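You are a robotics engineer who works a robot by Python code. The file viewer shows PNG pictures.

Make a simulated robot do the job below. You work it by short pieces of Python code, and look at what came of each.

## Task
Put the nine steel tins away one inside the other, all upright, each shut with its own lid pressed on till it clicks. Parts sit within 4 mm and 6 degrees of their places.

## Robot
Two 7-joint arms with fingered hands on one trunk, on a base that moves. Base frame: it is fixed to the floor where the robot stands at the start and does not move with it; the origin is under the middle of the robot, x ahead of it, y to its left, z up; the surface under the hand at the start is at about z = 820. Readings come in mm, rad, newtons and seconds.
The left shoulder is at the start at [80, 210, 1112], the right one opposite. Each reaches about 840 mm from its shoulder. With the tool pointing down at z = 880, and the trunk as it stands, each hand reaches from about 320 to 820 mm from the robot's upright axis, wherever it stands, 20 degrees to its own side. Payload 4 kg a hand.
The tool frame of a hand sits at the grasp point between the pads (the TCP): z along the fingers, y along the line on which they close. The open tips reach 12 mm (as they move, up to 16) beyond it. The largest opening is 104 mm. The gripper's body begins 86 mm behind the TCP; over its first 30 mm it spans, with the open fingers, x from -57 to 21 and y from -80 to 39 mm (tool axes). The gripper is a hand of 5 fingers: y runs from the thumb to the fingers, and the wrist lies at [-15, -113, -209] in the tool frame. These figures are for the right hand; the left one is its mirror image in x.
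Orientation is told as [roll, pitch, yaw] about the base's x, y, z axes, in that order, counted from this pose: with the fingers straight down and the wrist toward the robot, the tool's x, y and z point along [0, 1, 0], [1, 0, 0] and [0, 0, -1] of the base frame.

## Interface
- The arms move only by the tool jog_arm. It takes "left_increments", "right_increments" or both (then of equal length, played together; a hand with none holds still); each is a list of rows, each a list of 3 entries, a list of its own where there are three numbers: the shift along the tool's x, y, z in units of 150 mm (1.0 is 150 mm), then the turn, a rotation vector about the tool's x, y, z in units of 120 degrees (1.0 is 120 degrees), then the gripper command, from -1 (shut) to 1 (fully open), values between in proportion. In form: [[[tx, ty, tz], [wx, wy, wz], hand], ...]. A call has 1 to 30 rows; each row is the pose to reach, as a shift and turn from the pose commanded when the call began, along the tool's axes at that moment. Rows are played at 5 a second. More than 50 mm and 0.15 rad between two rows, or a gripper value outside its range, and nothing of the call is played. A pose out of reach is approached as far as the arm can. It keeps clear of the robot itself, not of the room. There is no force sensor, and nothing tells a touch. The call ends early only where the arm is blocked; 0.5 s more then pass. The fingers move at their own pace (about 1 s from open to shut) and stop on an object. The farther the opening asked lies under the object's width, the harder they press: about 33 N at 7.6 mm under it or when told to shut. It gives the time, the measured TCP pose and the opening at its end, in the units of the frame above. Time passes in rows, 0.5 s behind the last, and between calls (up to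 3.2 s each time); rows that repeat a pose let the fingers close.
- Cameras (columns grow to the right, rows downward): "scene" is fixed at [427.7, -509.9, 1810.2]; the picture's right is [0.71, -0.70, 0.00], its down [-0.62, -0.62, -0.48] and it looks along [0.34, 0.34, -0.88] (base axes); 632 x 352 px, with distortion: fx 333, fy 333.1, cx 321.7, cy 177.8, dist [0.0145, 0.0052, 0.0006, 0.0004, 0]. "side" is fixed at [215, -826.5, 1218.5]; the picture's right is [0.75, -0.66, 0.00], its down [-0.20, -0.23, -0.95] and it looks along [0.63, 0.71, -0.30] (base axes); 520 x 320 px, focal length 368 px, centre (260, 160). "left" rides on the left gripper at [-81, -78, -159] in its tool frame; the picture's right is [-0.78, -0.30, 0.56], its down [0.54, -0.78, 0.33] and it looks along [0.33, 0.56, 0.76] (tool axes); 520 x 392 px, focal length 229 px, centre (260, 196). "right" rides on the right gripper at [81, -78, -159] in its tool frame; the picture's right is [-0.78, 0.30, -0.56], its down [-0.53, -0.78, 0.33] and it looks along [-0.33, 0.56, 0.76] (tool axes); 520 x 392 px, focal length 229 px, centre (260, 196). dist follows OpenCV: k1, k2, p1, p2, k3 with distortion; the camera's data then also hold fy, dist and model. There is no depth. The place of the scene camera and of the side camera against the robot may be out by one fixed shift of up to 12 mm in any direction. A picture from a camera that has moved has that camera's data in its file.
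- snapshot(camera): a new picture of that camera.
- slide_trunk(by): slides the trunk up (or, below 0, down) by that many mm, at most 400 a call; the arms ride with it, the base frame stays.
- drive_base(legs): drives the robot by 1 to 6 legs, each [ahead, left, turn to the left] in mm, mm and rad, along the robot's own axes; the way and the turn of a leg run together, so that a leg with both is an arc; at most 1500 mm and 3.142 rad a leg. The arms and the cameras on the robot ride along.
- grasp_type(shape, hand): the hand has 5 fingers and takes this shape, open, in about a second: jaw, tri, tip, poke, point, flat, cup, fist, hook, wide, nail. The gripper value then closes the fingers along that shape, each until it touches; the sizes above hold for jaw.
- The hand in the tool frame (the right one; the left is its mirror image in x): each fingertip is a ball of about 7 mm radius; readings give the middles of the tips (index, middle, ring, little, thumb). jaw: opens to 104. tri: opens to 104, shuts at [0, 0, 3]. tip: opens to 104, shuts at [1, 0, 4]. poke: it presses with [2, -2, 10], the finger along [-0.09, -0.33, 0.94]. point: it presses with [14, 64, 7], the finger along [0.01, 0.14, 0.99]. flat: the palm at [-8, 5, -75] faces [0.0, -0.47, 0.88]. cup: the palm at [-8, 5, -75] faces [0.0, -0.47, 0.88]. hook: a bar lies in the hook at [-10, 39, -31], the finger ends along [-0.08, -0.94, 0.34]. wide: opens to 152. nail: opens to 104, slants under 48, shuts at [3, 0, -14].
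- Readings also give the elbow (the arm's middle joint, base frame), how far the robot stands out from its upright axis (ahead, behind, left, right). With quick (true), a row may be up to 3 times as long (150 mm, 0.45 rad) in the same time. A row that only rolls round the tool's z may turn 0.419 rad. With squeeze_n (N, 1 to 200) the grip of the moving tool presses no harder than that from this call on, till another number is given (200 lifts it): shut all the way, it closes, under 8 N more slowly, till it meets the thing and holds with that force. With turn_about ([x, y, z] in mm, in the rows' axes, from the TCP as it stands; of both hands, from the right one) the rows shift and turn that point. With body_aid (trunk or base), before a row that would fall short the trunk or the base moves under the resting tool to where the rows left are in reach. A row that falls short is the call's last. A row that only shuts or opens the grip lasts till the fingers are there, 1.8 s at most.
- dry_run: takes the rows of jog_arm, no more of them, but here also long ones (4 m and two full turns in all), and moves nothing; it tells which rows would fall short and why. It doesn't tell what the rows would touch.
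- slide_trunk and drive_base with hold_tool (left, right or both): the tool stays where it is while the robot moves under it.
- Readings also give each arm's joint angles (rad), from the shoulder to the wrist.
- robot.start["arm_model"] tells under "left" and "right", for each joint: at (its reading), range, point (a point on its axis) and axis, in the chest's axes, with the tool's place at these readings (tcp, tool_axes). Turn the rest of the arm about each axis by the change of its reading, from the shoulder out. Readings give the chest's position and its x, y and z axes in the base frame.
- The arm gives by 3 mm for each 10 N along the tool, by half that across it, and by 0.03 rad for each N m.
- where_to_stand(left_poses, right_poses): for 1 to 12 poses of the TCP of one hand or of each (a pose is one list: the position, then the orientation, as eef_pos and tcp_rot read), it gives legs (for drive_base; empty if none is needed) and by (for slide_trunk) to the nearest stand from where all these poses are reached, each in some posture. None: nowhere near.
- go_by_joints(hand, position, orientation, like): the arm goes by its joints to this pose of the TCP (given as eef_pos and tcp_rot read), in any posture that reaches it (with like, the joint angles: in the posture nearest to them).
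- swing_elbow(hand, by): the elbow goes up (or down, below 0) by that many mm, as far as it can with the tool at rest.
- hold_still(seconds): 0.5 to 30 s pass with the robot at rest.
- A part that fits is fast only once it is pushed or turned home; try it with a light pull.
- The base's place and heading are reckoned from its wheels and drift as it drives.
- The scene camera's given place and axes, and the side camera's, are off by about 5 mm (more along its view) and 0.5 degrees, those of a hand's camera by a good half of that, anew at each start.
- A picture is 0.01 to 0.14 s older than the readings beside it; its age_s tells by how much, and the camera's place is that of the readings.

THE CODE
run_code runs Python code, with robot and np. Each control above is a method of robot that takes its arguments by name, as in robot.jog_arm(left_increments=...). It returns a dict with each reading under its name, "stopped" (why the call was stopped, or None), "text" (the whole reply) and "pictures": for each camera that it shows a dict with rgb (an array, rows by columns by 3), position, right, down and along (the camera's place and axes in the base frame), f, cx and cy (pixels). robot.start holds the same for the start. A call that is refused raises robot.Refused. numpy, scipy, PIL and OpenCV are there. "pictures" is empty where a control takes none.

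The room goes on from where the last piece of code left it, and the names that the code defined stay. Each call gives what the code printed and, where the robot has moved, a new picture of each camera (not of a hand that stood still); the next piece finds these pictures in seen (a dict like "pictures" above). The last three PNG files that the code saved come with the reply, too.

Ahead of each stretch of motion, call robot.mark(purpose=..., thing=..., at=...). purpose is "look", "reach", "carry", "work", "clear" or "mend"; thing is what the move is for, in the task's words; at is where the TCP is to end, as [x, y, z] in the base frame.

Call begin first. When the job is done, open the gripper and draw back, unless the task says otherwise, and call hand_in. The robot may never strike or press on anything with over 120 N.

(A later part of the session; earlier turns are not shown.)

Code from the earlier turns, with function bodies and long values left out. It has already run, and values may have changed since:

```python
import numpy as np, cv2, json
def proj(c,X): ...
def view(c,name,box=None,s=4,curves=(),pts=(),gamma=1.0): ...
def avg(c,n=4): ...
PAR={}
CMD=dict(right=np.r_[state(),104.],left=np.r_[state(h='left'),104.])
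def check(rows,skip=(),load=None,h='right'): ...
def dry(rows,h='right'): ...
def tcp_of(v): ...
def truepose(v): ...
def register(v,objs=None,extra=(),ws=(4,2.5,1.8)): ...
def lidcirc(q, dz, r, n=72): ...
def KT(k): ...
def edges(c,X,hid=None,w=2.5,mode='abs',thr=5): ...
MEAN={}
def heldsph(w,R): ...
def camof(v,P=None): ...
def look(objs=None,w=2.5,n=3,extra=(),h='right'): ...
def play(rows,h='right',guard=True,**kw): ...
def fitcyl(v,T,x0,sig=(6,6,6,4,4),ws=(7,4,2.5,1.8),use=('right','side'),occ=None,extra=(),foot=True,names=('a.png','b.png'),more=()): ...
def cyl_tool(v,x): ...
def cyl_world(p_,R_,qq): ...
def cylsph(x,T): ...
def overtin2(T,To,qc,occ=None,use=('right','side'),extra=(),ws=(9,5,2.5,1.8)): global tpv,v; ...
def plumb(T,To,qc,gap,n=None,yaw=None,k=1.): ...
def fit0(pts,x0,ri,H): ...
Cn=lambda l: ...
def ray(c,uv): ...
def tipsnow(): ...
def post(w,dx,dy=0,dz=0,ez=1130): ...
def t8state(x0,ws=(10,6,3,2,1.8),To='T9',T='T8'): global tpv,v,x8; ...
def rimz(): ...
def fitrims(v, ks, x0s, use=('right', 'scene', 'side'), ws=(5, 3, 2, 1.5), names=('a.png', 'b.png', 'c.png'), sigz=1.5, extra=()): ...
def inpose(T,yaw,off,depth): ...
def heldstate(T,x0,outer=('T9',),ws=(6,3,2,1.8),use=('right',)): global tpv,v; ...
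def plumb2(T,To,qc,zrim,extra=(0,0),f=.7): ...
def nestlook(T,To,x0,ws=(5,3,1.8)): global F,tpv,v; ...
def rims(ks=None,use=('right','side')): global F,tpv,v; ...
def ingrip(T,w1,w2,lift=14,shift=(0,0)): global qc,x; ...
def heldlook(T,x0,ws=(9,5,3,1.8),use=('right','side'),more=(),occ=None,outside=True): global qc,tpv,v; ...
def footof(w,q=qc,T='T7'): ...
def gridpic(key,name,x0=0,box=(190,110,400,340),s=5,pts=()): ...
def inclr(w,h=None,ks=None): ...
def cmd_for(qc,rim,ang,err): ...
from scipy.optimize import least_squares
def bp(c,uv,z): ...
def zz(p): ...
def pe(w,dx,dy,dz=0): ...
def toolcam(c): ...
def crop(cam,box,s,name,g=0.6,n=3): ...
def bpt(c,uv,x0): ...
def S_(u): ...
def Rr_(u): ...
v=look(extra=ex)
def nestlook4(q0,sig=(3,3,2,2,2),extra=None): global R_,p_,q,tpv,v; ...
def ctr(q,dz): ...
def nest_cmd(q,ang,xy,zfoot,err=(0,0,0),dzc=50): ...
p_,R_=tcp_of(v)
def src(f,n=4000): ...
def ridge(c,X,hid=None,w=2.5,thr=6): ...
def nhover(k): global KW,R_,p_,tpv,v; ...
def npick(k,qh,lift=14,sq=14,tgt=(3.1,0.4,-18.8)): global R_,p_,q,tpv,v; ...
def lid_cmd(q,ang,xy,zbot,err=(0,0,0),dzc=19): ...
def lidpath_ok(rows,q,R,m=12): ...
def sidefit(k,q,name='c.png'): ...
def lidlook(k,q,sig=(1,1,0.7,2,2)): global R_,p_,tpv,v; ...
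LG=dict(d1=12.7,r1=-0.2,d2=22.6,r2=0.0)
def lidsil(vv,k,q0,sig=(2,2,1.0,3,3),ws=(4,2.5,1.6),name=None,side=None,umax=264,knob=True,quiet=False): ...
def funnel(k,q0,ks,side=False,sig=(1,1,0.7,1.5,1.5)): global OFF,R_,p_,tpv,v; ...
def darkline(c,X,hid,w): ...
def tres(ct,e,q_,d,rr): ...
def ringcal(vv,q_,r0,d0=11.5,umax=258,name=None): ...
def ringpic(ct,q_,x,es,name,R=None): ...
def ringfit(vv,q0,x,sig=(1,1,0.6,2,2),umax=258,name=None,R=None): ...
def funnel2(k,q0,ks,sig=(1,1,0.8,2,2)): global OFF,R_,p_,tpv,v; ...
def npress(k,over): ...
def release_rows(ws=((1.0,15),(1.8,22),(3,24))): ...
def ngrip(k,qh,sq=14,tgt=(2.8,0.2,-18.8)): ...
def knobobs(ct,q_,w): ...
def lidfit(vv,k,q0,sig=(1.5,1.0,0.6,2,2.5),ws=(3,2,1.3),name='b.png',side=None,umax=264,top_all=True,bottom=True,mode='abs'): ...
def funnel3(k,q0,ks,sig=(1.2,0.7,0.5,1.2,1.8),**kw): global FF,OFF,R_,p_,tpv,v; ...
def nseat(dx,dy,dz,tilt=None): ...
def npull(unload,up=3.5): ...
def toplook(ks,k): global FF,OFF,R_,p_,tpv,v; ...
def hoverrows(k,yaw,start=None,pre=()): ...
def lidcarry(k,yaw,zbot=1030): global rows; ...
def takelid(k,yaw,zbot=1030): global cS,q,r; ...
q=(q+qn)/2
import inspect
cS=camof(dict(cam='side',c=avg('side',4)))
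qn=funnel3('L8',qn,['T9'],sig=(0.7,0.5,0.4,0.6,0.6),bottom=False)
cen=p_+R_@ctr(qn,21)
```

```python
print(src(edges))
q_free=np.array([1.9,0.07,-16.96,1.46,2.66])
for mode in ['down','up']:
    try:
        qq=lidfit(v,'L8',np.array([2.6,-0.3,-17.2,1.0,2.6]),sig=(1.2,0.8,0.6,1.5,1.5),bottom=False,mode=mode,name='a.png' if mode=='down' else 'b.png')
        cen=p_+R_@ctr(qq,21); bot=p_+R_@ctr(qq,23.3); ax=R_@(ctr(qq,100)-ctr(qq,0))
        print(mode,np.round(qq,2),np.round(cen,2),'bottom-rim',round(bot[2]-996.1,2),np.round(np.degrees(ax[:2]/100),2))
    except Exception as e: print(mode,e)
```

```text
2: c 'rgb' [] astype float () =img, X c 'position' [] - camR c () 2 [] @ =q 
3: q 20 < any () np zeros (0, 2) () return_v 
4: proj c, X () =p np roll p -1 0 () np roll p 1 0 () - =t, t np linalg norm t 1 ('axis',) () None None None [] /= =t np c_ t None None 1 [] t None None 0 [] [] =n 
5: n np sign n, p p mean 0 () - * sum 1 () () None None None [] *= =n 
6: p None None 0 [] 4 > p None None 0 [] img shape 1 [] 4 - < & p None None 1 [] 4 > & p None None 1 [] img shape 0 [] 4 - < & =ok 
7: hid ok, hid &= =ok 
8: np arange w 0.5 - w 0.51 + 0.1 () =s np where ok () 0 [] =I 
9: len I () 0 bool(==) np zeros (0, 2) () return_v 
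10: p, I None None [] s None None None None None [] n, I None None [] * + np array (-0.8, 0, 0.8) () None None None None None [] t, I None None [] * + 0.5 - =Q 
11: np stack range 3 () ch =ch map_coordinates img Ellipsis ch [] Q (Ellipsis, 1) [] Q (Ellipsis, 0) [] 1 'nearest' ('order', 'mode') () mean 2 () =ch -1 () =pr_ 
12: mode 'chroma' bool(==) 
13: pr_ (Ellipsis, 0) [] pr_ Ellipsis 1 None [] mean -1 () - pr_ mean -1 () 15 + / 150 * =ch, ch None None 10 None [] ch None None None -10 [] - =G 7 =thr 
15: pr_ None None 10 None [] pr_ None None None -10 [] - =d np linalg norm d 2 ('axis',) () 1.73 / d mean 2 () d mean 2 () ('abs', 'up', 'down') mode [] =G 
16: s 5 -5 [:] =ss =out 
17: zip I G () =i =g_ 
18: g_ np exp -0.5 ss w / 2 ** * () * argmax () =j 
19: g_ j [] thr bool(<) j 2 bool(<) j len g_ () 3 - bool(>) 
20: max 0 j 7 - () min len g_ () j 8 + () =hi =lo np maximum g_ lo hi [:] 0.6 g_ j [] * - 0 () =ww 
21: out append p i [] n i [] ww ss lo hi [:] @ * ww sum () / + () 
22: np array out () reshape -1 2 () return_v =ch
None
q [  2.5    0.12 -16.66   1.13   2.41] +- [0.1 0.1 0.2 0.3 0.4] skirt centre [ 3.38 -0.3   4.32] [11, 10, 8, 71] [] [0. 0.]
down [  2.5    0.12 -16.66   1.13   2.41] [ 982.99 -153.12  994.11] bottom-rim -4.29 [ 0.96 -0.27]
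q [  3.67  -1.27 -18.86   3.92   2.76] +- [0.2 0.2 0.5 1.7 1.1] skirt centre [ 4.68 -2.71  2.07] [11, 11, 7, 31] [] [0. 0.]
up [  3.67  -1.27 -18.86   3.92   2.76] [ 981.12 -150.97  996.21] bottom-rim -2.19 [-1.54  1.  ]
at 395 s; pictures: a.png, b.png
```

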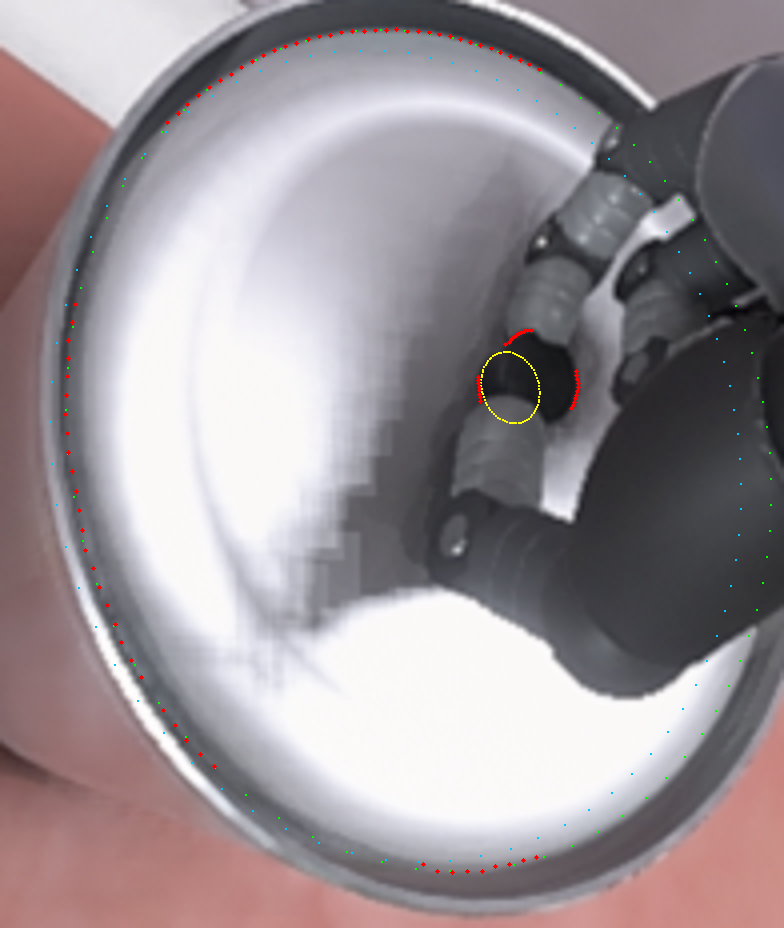

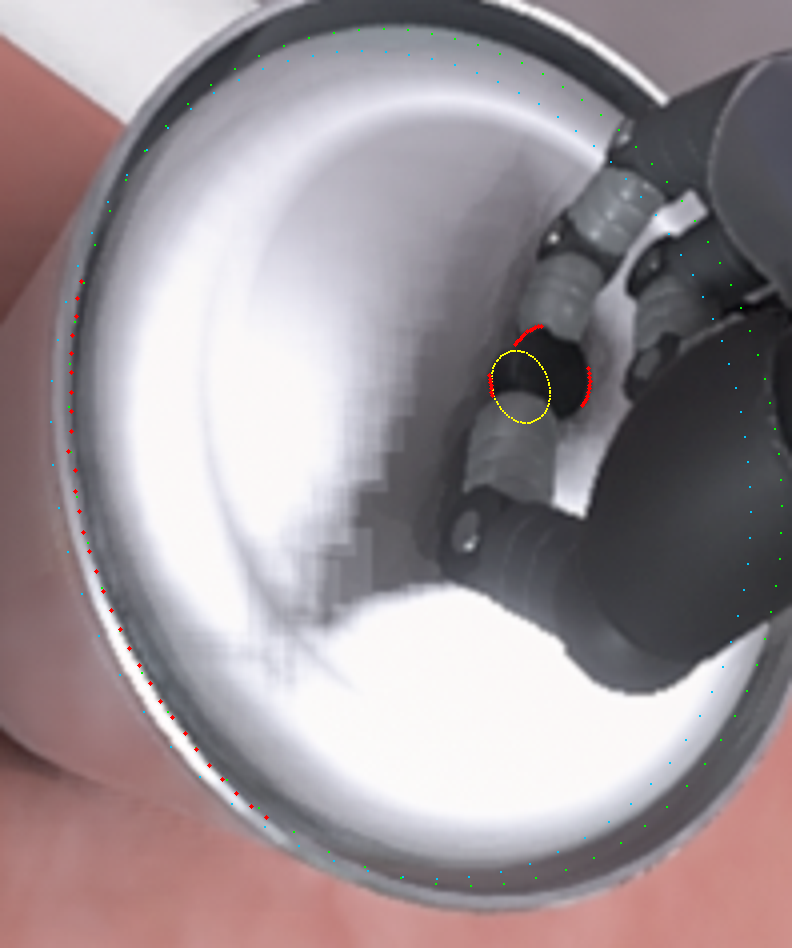

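```python
qn=np.array([2.5,0.12,-16.66,1.13,2.41])
r=npress('L8',19.0)
qp=funnel3('L8',qn,['T9'],sig=(1.2,0.8,0.8,1.2,1.2),bottom=False,mode='down')
cen=p_+R_@ctr(qp,21); print('centre in view',np.round(cen,2))
print(np.round(qp,2))
```

```text
t 396.5 cmd [ 982.4 -156.2  979.4  -20.    -1.9   -2.5    0. ] 
  meas-cmd [ 1.55 -1.5  10.7   0.07 -0.84  0.5 ] w 13.1 elbow [569.7, -120.4, 1128.1] chest z 1306.1
  q [0.541, 0.995, -0.674, 0.883, 0.307, -1.084, 0.342]
None [3.2, 12.8, -14.9] [3.8, -14.2, -16.1] 13.1
q [  2.4   -0.92 -19.69   0.84  -0.44] +- [0.1 0.1 0.3 0.4 0.4] skirt centre [ 2.24 -1.23  1.31] [12, 10, 6, 60] [] [0. 0.]
T9 [ 983.77 -152.55 1012.01] +- [0.2  0.16 0.26] [('right', 70)]
true-cmd [ 0.1  1.2 12.8  0.3 -0.9  0.5] frame off [-0.13  0.55 -0.19]
skirt - tin [-0.92 -0.06] by old q [0.45 0.55] bottom - rim -7.48 world tilt [ 1.  -2.9]
centre in view [ 982.15 -152.56  990.73]
[  2.4   -0.92 -19.69   0.84  -0.44]
at 396 s; pictures: scene, right, side, b.png, a.png
```

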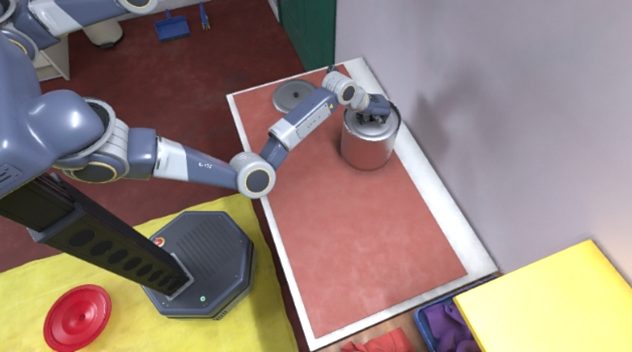

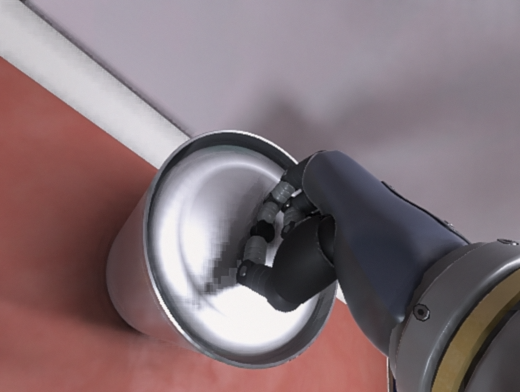

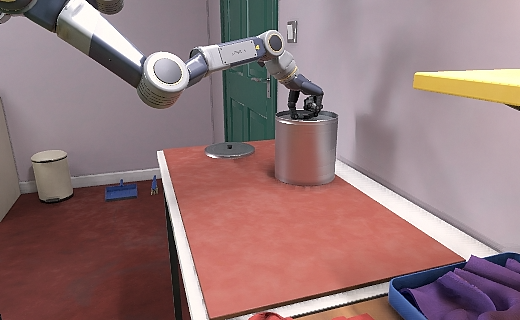

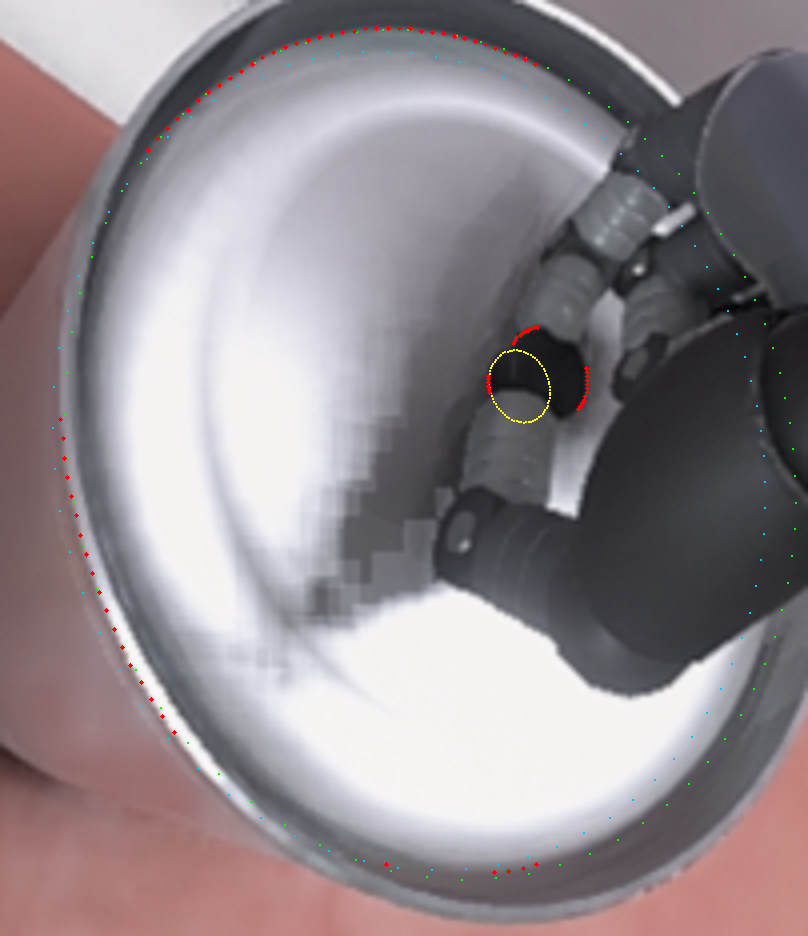

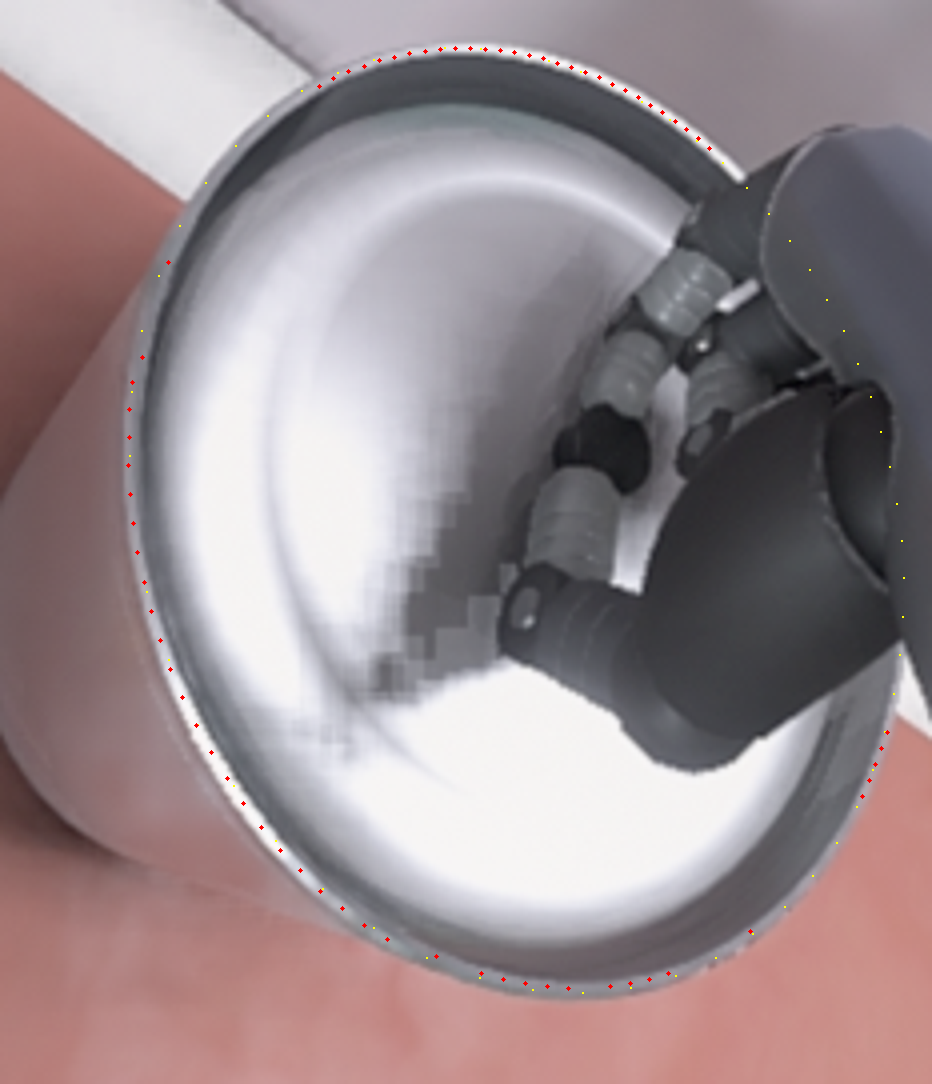

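```python
def lidfar(vv,k,q0,tiltsig=0.7,name='a.png',umin=205):
    ct=camof(dict(cam='right',c=toolcam(vv['c']))); R=MEAN[k][2]; P_,RR=tcp_of(vv); q_=np.array(q0,float)
    for w in (3,2,1.5):
        obs=knobobs(ct,q_,w)
        X=lidcirc(q_,12.7,R-0.2,180); pp=proj(ct,X)
        hid=(pp[:,0]>272)|(pp[:,0]<umin-35)|((pp[:,1]>300)&(pp[:,0]<umin+8))
        e=edges(ct,X,hid,w,'down',5); obs.append((e,12.7,R-0.2,0.5))
        def res(p):
            ax=RR@(ctr(p,100)-ctr(p,0))
            return np.concatenate([(p-q0)/np.array([3,3,3,10,10]),np.degrees(ax[:2]/100)/tiltsig]+[tres(ct,e_,p,d,rr)/sg*min(1,np.sqrt(20/len(e_))) for e_,d,rr,sg in obs])
        so=least_squares(res,q_+0.001,loss='soft_l1',f_scale=0.8); q_=so.x
    cen=P_+RR@ctr(q_,21); bot=P_+RR@ctr(q_,23.3); ax=RR@(ctr(q_,100)-ctr(q_,0))
    print('q',np.round(q_,2),'+-',np.round(np.sqrt(np.diag(np.linalg.inv(so.jac.T@so.jac))),1),'centre',np.round(cen,2),'bottom-rim',round(bot[2]-PAR['T'+k[1]][2],2),'tilt',np.round(np.degrees(ax[:2]/100),2),'cost',round(so.cost,1))
    ringpic(ct,q_,(10.5,7.3),[o[0] for o in obs],name,R)
    return q_
qp=lidfar(v,'L8',np.array([2.0,-0.4,-18.5,1.5,2.5]))
```

```text
q [  0.91   1.01 -17.5    1.97   2.15] +- [0.2 0.2 0.3 0.3 0.4] centre [ 983.48 -153.69  988.67] bottom-rim -9.73 tilt [ 0.85 -0.13] cost 14.3
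at 396 s; pictures: a.png
```

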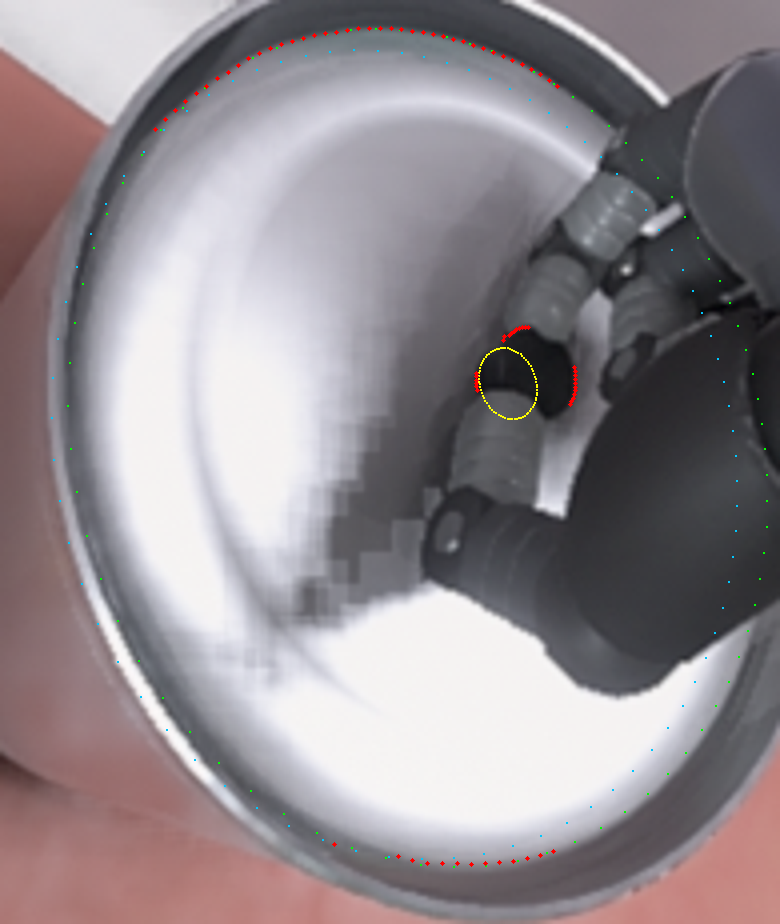

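```python
r=npull(14.3)
ex=heldsph(np.r_[CMD['right'][:2],CMD['right'][2]+17,CMD['right'][3:]],PAR['L8'][2])
v=look(extra=ex); register(v,extra=ex); tpv=truepose(v); p_,R_=tcp_of(v)
print('true-cmd',np.round(tpv-CMD['right'][:6],1))
qp2=lidfar(v,'L8',qp+np.array([0,0,2,0,0]))
```

```text
t 397.5 cmd [ 982.4 -156.2  997.2  -20.    -1.9   -2.5    0. ] 
  meas-cmd [-0.05 -0.7  -4.5   0.02 -0.04  0.27] w 11.3 elbow [573.4, -124.7, 1128.1] chest z 1305.2
  q [0.543, 0.997, -0.672, 0.901, 0.304, -1.112, 0.344]
None [2.5, 13.5, -14.1] [4.0, -13.9, -14.4] 11.3
true-cmd [-0.1  1.2 -3.6  0.3 -0.2  0.2]
q [  0.71   1.14 -16.15   1.31   2.48] +- [0.2 0.2 0.3 0.3 0.4] centre [ 983.62 -153.97  988.75] bottom-rim -9.65 tilt [ 0.81 -0.11] cost 14.5
at 398 s; pictures: scene, side, a.png
```

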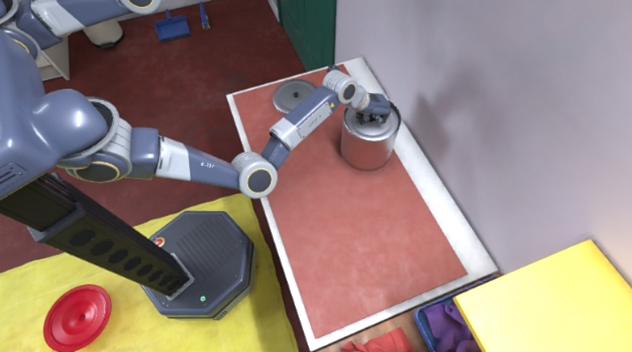

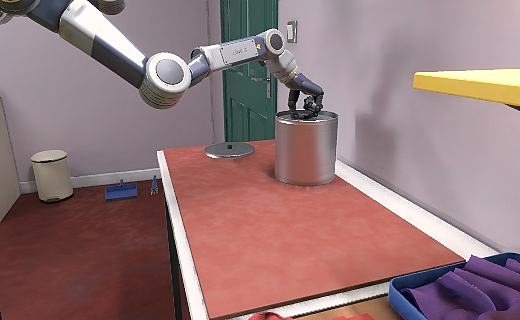

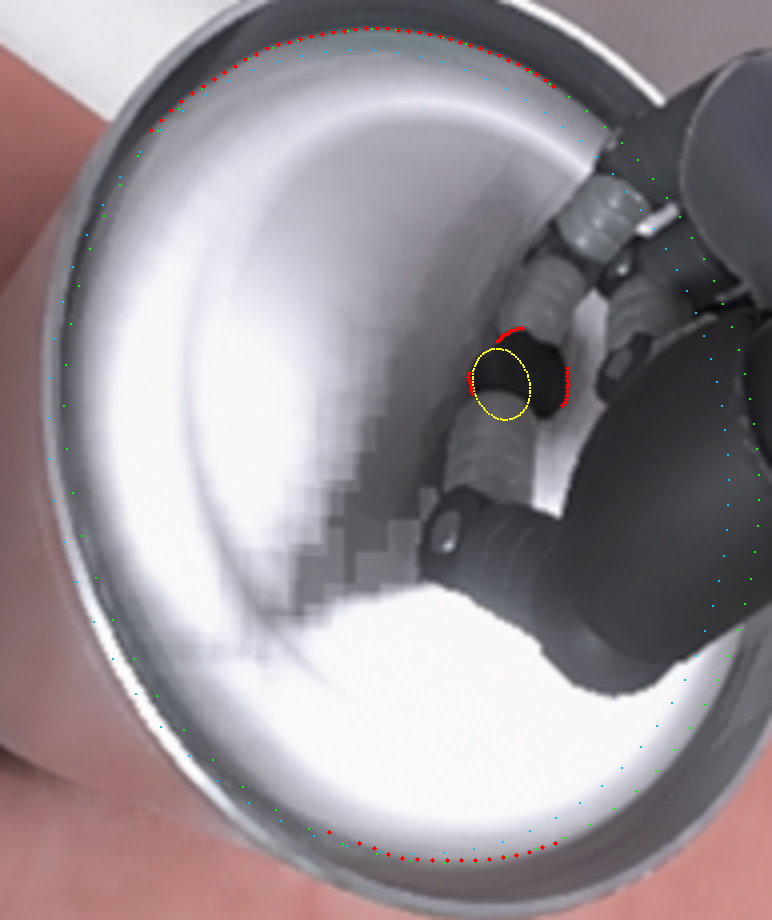

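```python
c=CMD['right'].copy()
robot.mark(purpose='clear',thing='lid 8, pressed home on tin 8 (counted from the smallest)',at=[982.0,-156.0,1040.0])
rows=[]
for dz,w in [(-2.2,0),(-3.4,14),(-3.0,22),(-1.4,24),(4,26),(14,28),(27,28),(38,28),(43,28)]:
    rows.append(np.r_[c[:2],c[2]+dz,c[3:6],w])
r=play(np.array(rows),squeeze_n=200)
print(r['stopped'],r['right_width'])
kx=toplook(['T9'],'L8')
```

```text
t 400.2 cmd [ 982.4 -156.2 1040.2  -20.    -1.9   -2.5   28. ] 
  meas-cmd [ 0.45 -2.3  -1.5   0.02 -0.27  0.33] w 27.7 elbow [579.8, -131.8, 1144.5] chest z 1307.6
  q [0.553, 1.065, -0.672, 0.949, 0.34, -1.211, 0.342]
None 27.7
true-cmd [-0.5  0.   0.1  0.2 -0.3  0.3]
T9 [ 983.88 -153.24 1012.22] +- [0.23 0.2  0.23] [('right', 67)]
knob [ 982.76 -153.12 1011.1 ] 32 knob - next rim [-1.12  0.12]
at 400 s; pictures: scene, right, side, a.png, b.png
```

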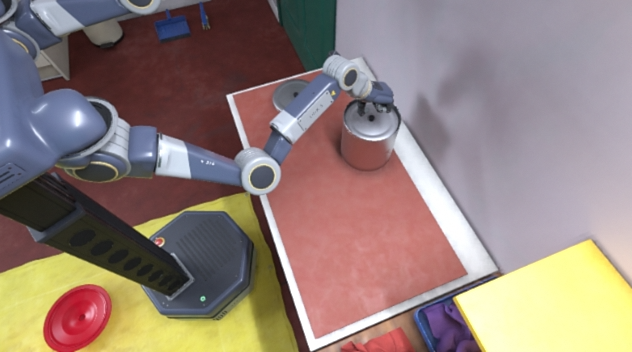

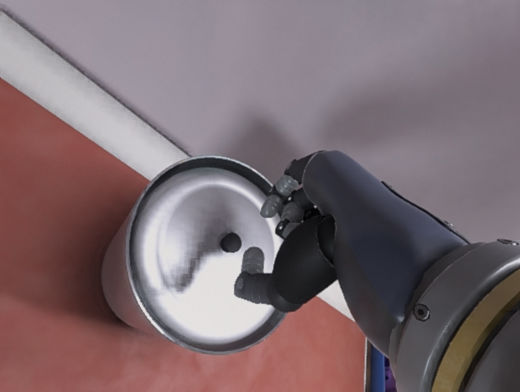

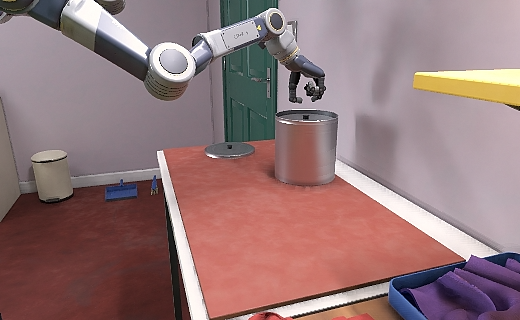

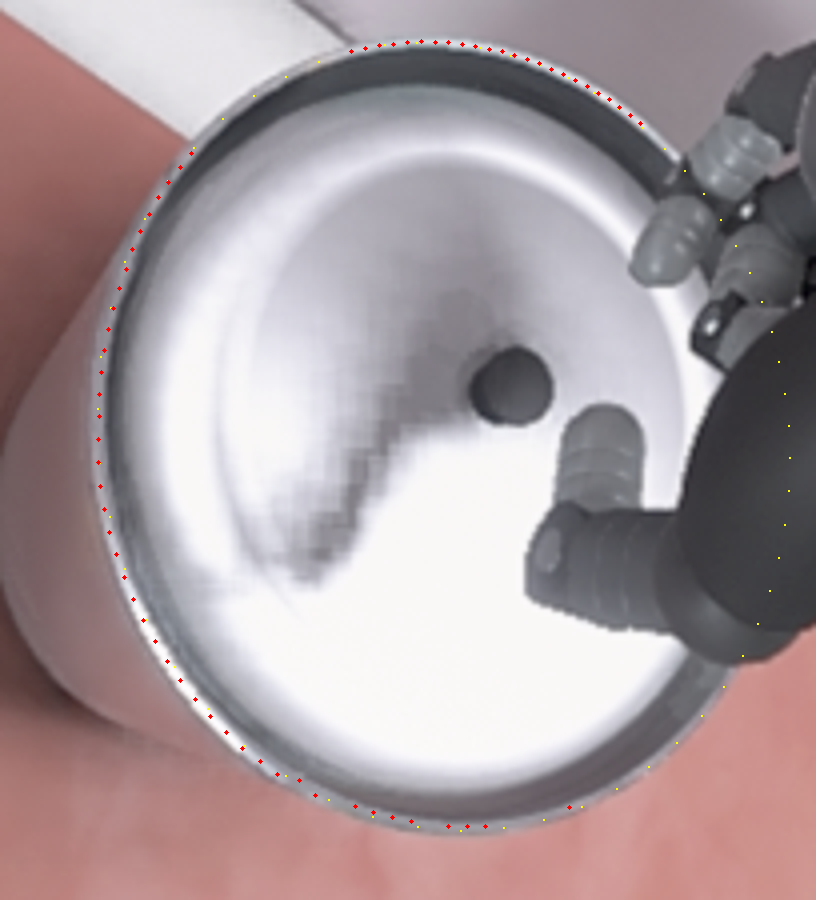

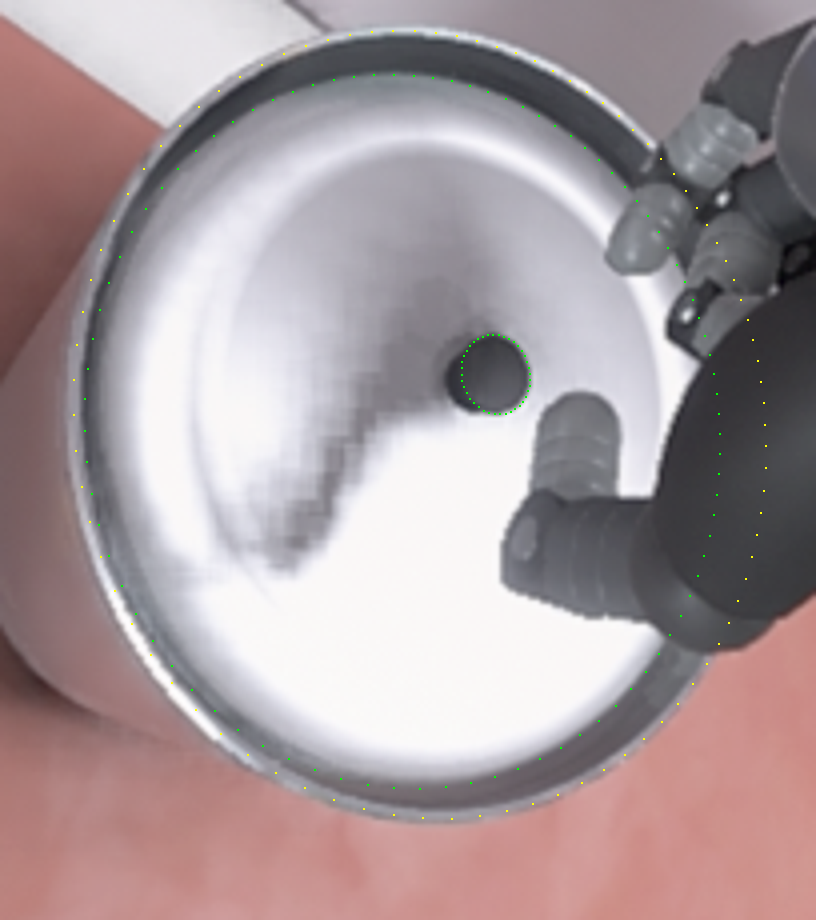

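```python
SREF9=avg('side',6); SCREF9=avg('scene',6)
T9V=np.array([983.85,-153.1])
c=CMD['right'].copy()
print(KT('L9'))
u=(KT('L9')[:2]-c[:2]); L=np.linalg.norm(u); u/=L
pre=[np.r_[c[:2]+u*180,1044,-5,-0.9,-1.2,28]]
rows=hoverrows('L9',10,pre=pre)
print(len(rows)); print(np.round(rows,1))
print(check(rows))
d=dry(rows)
```

```text
[975.46 196.14 852.15]
14
[[ 982.3 -149.7 1040.3  -19.5   -1.9   -2.5   28. ]
 [ 982.  -131.4 1040.7  -17.9   -1.8   -2.3   28. ]
 [ 981.4 -101.5 1041.4  -15.4   -1.6   -2.1   28. ]
 [ 980.6  -60.6 1042.2  -12.    -1.4   -1.8   28. ]
 [ 979.7  -17.2 1043.    -8.4   -1.1   -1.5   28. ]
 [ 978.9   24.8 1033.7   -4.9   -0.9   -1.2   28. ]
 [ 978.2   59.1 1007.5   -1.9   -0.7   -0.9   28. ]
 [ 977.7   89.4  976.3    0.8   -0.4   -0.6   28. ]
 [ 977.1  119.6  945.1    3.4   -0.2   -0.3   28. ]
 [ 976.6  146.9  915.8    5.8   -0.1   -0.1   28. ]
 [ 976.2  167.4  892.2    7.7   -0.    -0.    28. ]
 [ 976.   181.6  874.8    8.9    0.     0.    28. ]
 [ 975.8  190.2  864.     9.7    0.     0.    28. ]
 [ 975.7  193.3  860.2   10.     0.     0.    28. ]]
14 rows; hand clearance (np.float64(17.4), 'T9', (0, -21, 3)) at row 0
every row is in reach
right fingertips at the last pose, as now bent (base frame): [[997.0, 197.0, 873.0], [974.0, 182.0, 906.0], [974.0, 166.0, 915.0], [975.0, 154.0, 921.0], [955.0, 190.0, 874.0]]
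at 400 s; pictures: scene, side
```

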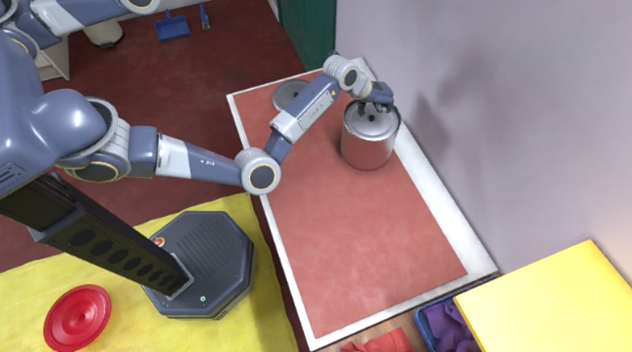

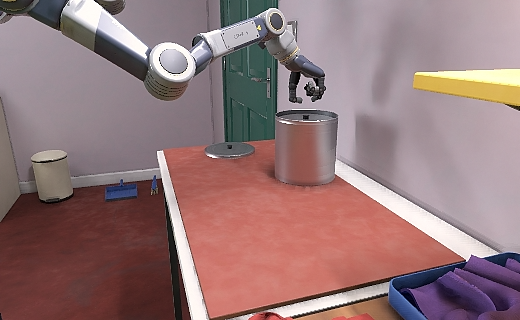

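```python
robot.mark(purpose='reach',thing='lid 9 (the largest), by its knob',at=[976.0,193.0,833.0])
r=play(rows)
print(r['stopped'])
qh=nhover('L9')
print(np.round(qh,2))
```

```text
t 404.0 cmd [975.7 193.3 860.2  10.    0.    0.   28. ] 
  meas-cmd [ 0.65 -2.05  0.55 -0.2  -0.    0.06] w 27.7 elbow [601.5, 16.3, 1114.5] chest z 1304.6
  q [-0.077, 0.939, -0.792, 0.546, 0.374, -0.75, 0.421]
None
in hand [ 4.48  0.69  8.   -0.34 -0.36] +- [0.2 0.1 0.2 0.2 0.3] bottom centre [ 4.34  0.82 30.5 ] n [122, 8, 7]
true-cmd [-0.7 -1.1  0.5 -0.   0.1 -0.2] knob [975.  196.8 852.7] was [975.5 196.1 852.2]
[ 4.48  0.69  8.   -0.34 -0.36]
at 404 s; pictures: scene, right, side, b.png
```

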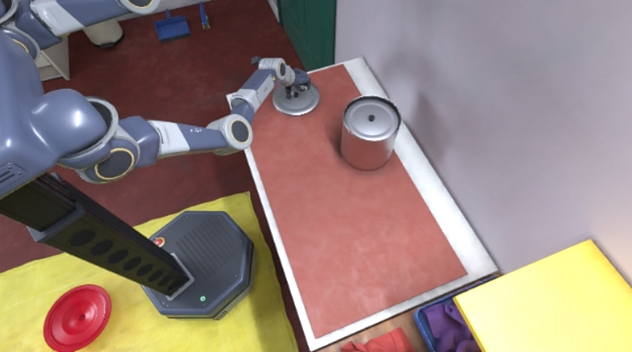

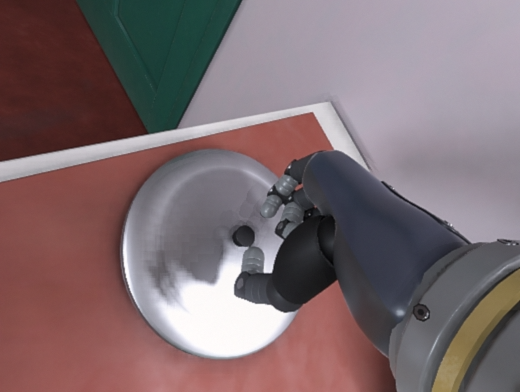

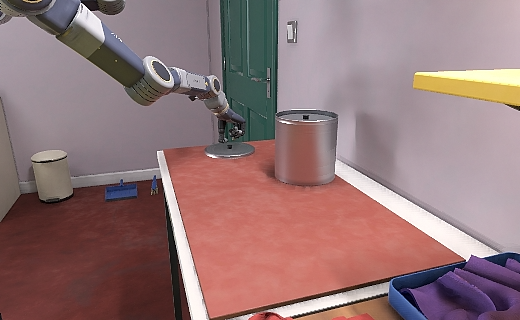

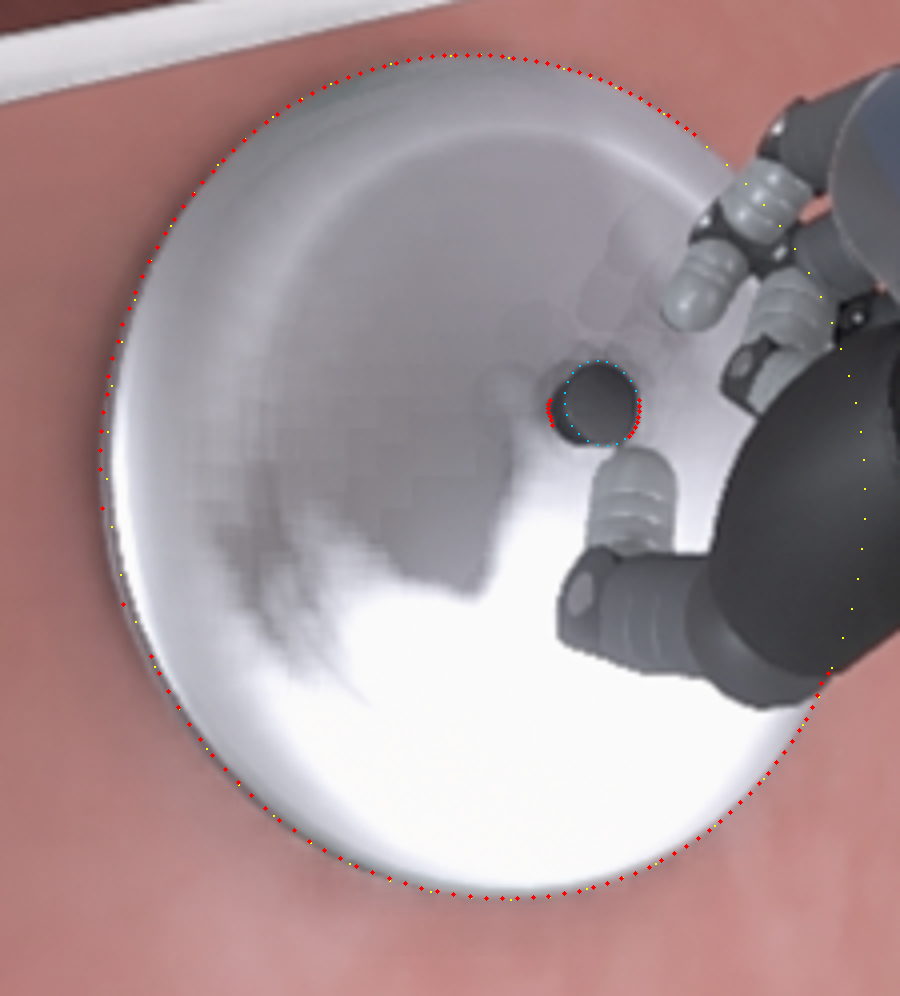

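```python
print(src(lidpath_ok))
takelid('L9',-20,zbot=1030)
print(np.round(q,2)); print(np.round(rows,1))
```

```text
5: True =ok 
6: rows =w 
7: w None 3 [:] Rt w 3 6 [:] call_fun ctr q 22.5 () @ + =f np hypot f 0 [] 984 - f 1 [] 153 + () =d 
8: d 88 R + m + bool(<) f 2 [] 1012 m + bool(<) False =ok print 'tight' np round w 1 () round d () round f 2 [] () () 
9: ok return_v
None
t 406.4 cmd [975.9 195.5 834.   10.    0.    0.    0. ] 
  meas-cmd [ 0.43 -1.88  0.25 -0.2  -0.    0.06] w 15.2 elbow [600.8, 27.9, 1118.6] chest z 1304.6
  q [-0.129, 0.946, -0.778, 0.417, 0.386, -0.649, 0.41]
None [3.5, 12.6, -14.8] [2.8, -16.7, -16.7] 15.2
17 True
t 410.9 cmd [ 983.4 -155.9 1034.9  -20.    -1.     0.     0. ] 
  meas-cmd [-1.24 -1.26 -1.    0.    0.03 -0.17] w 12.5 elbow [579.6, -132.2, 1142.0] chest z 1304.7
  q [0.548, 1.061, -0.637, 0.927, 0.363, -1.208, 0.321]
None [3.0, 12.9, -14.0] [2.7, -15.7, -14.3] 12.5
true-cmd [-2.   1.  -1.8  0.1 -0.  -0.2] lid centre [ 982.4 -152.1 1031.6] bottom [ 982.4 -152.1 1028.1]
q [  1.76  -0.18 -17.86   0.51  -1.51] +- [0.2 0.1 0.2 0.3 0.5] skirt centre [ 1.21 -0.36  3.13] [12, 10, 8, 61, 11] [] [0. 0.]
q [  1.7   -0.07 -17.86   0.75  -1.29] +- [0.1 0.1 0.2 0.2 0.2] skirt centre [ 1.22 -0.35  3.14] [12, 10, 8, 60, 13] [66, 84] [ 0.3 -0.6]
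[  1.7   -0.07 -17.86   0.75  -1.29]
[[ 975.9  194.3  838.1    9.9   -0.     0.     0. ]
 [ 976.   190.5  849.2    9.6   -0.     0.     0. ]
 [ 976.1  182.6  866.8    8.8   -0.     0.     0. ]
 [ 976.4  169.6  890.2    7.5   -0.1    0.     0. ]
 [ 976.8  151.3  919.1    5.6   -0.1    0.     0. ]
 [ 977.3  131.1  949.8    3.5   -0.2    0.     0. ]
 [ 977.7  110.9  980.6    1.4   -0.3    0.     0. ]
 [ 978.2   89.  1010.    -0.8   -0.4    0.     0. ]
 [ 978.8   59.2 1031.2   -3.5   -0.5    0.     0. ]
 [ 979.6   23.7 1039.7   -6.4   -0.5    0.     0. ]
 [ 980.4  -13.1 1039.3   -9.2   -0.6    0.     0. ]
 [ 981.2  -49.8 1038.2  -12.    -0.7    0.     0. ]
 [ 981.9  -86.2 1037.1  -14.7   -0.8    0.     0. ]
 [ 982.6 -116.3 1036.1  -17.    -0.9    0.     0. ]
 [ 983.1 -137.9 1035.5  -18.6   -1.     0.     0. ]
 [ 983.3 -151.1 1035.   -19.6   -1.     0.     0. ]
 [ 983.4 -155.9 1034.9  -20.    -1.     0.     0. ]]
at 411 s; pictures: scene, right, side, a.png, b.png, c.png
```

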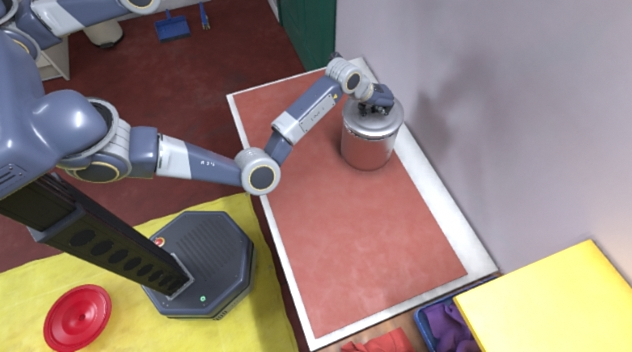

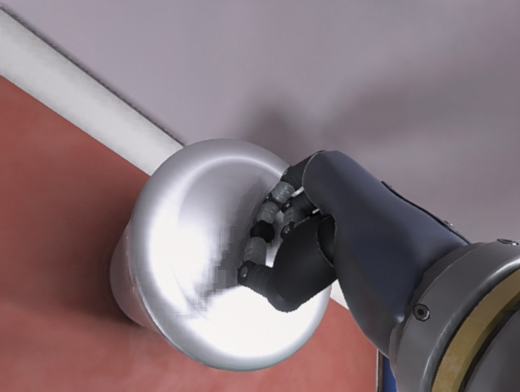

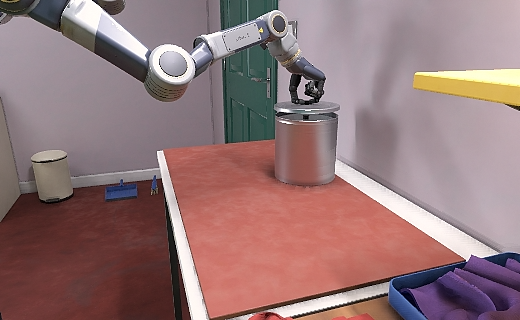

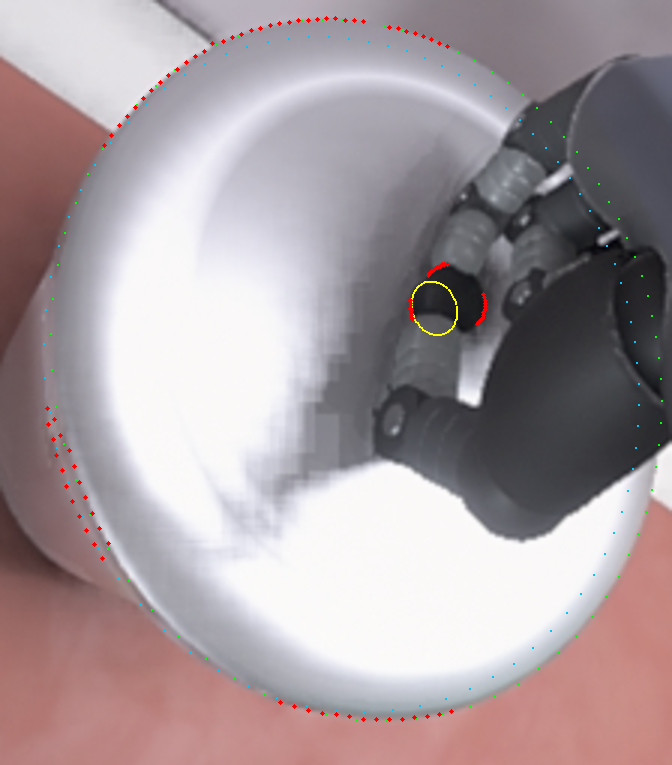

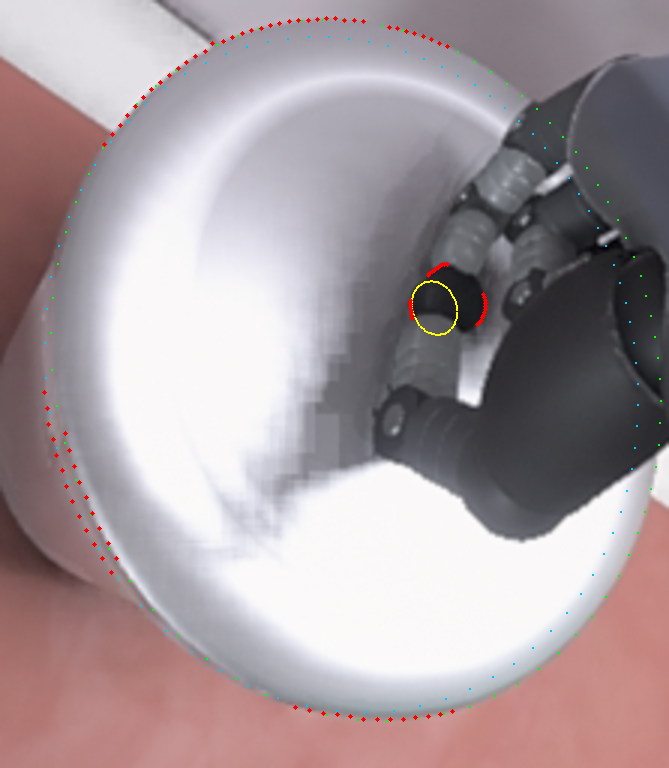

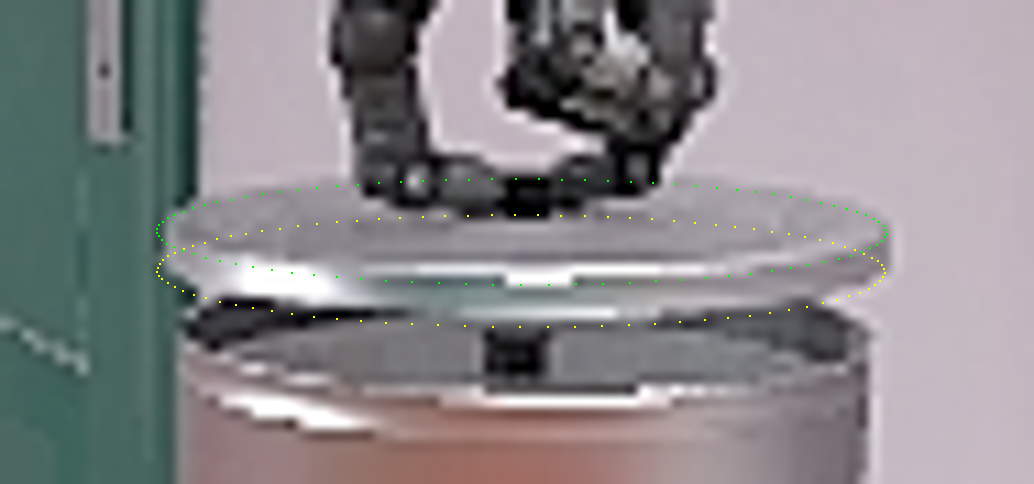

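```python
c=CMD['right'].copy()
w3=lid_cmd(q,(-20,-q[3],-q[4]),np.array([983.7,-153.1]),1016.2,err=np.array([-0.8,0.7,-1.3]),dzc=21)
print(np.round(w3,2))
rows=[]
for s,sx in ((0.08,0.4),(0.3,0.85),(0.6,1),(0.87,1),(1,1)):
    b=c+(w3-c)*sx; b[2]=c[2]+(w3[2]-c[2])*s; rows.append(b)
r=play(np.array(rows))
print(r['stopped'],r['right_fingertips'][0],r['right_fingertips'][4],r['right_width'])
def lid9look(q0,name='b.png'):
    global v,tpv,p_,R_,cS
    w=CMD['right']; ex=heldsph(np.r_[w[:2],w[2]+17,w[3:]],PAR['L9'][2])
    v=look(extra=ex); register(v,extra=ex); tpv=truepose(v); p_,R_=tcp_of(v)
    print('true-cmd',np.round(tpv-w[:6],1))
    cS=camof(dict(cam='side',c=avg('side',4)))
    q1=lidfit(v,'L9',q0,sig=(1.0,0.7,0.5,0.8,0.8),name=name,bottom=False,mode='down')
    for nm,qq in (('old',q0),('new',q1)):
        cen=p_+R_@ctr(qq,21); bot=p_+R_@ctr(qq,23.3); ax=R_@(ctr(qq,100)-ctr(qq,0))
        print(nm,'centre - tin',np.round(cen[:2]-T9V,2),'bottom-rim',round(bot[2]-1012.2,2),'tilt',np.round(np.degrees(ax[:2]/100),2))
    return q1
qn=lid9look(q); sidefit('L9',q)
```

```text
[ 984.34 -155.12 1022.11  -20.     -0.75    1.29    0.  ]
t 412.3 cmd [ 984.3 -155.1 1022.1  -20.    -0.8    1.3    0. ] 
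  meas-cmd [-0.64 -0.88 -1.51 -0.05  0.24 -0.03] w 12.5 elbow [579.7, -127.8, 1139.8] chest z 1304.7
  q [0.543, 1.051, -0.625, 0.895, 0.379, -1.176, 0.312]
None [3.0, 12.9, -14.0] [2.7, -15.7, -14.3] 12.5
true-cmd [-1.5  1.4 -0.2  0.1  0.3 -0.1]
q [  0.97   0.73 -16.24  -0.77  -3.22] +- [0.2 0.2 0.3 0.4 0.5] skirt centre [-0.21  1.01  4.72] [12, 10, 8, 31] [] [0. 0.]
old centre - tin [-0.89  0.72] bottom-rim 4.31 tilt [-0.32  0.03]
new centre - tin [-0.08 -1.06] bottom-rim 2.71 tilt [ 0.46 -2.29]
at 412 s; pictures: scene, right, side, b.png, c.png
```

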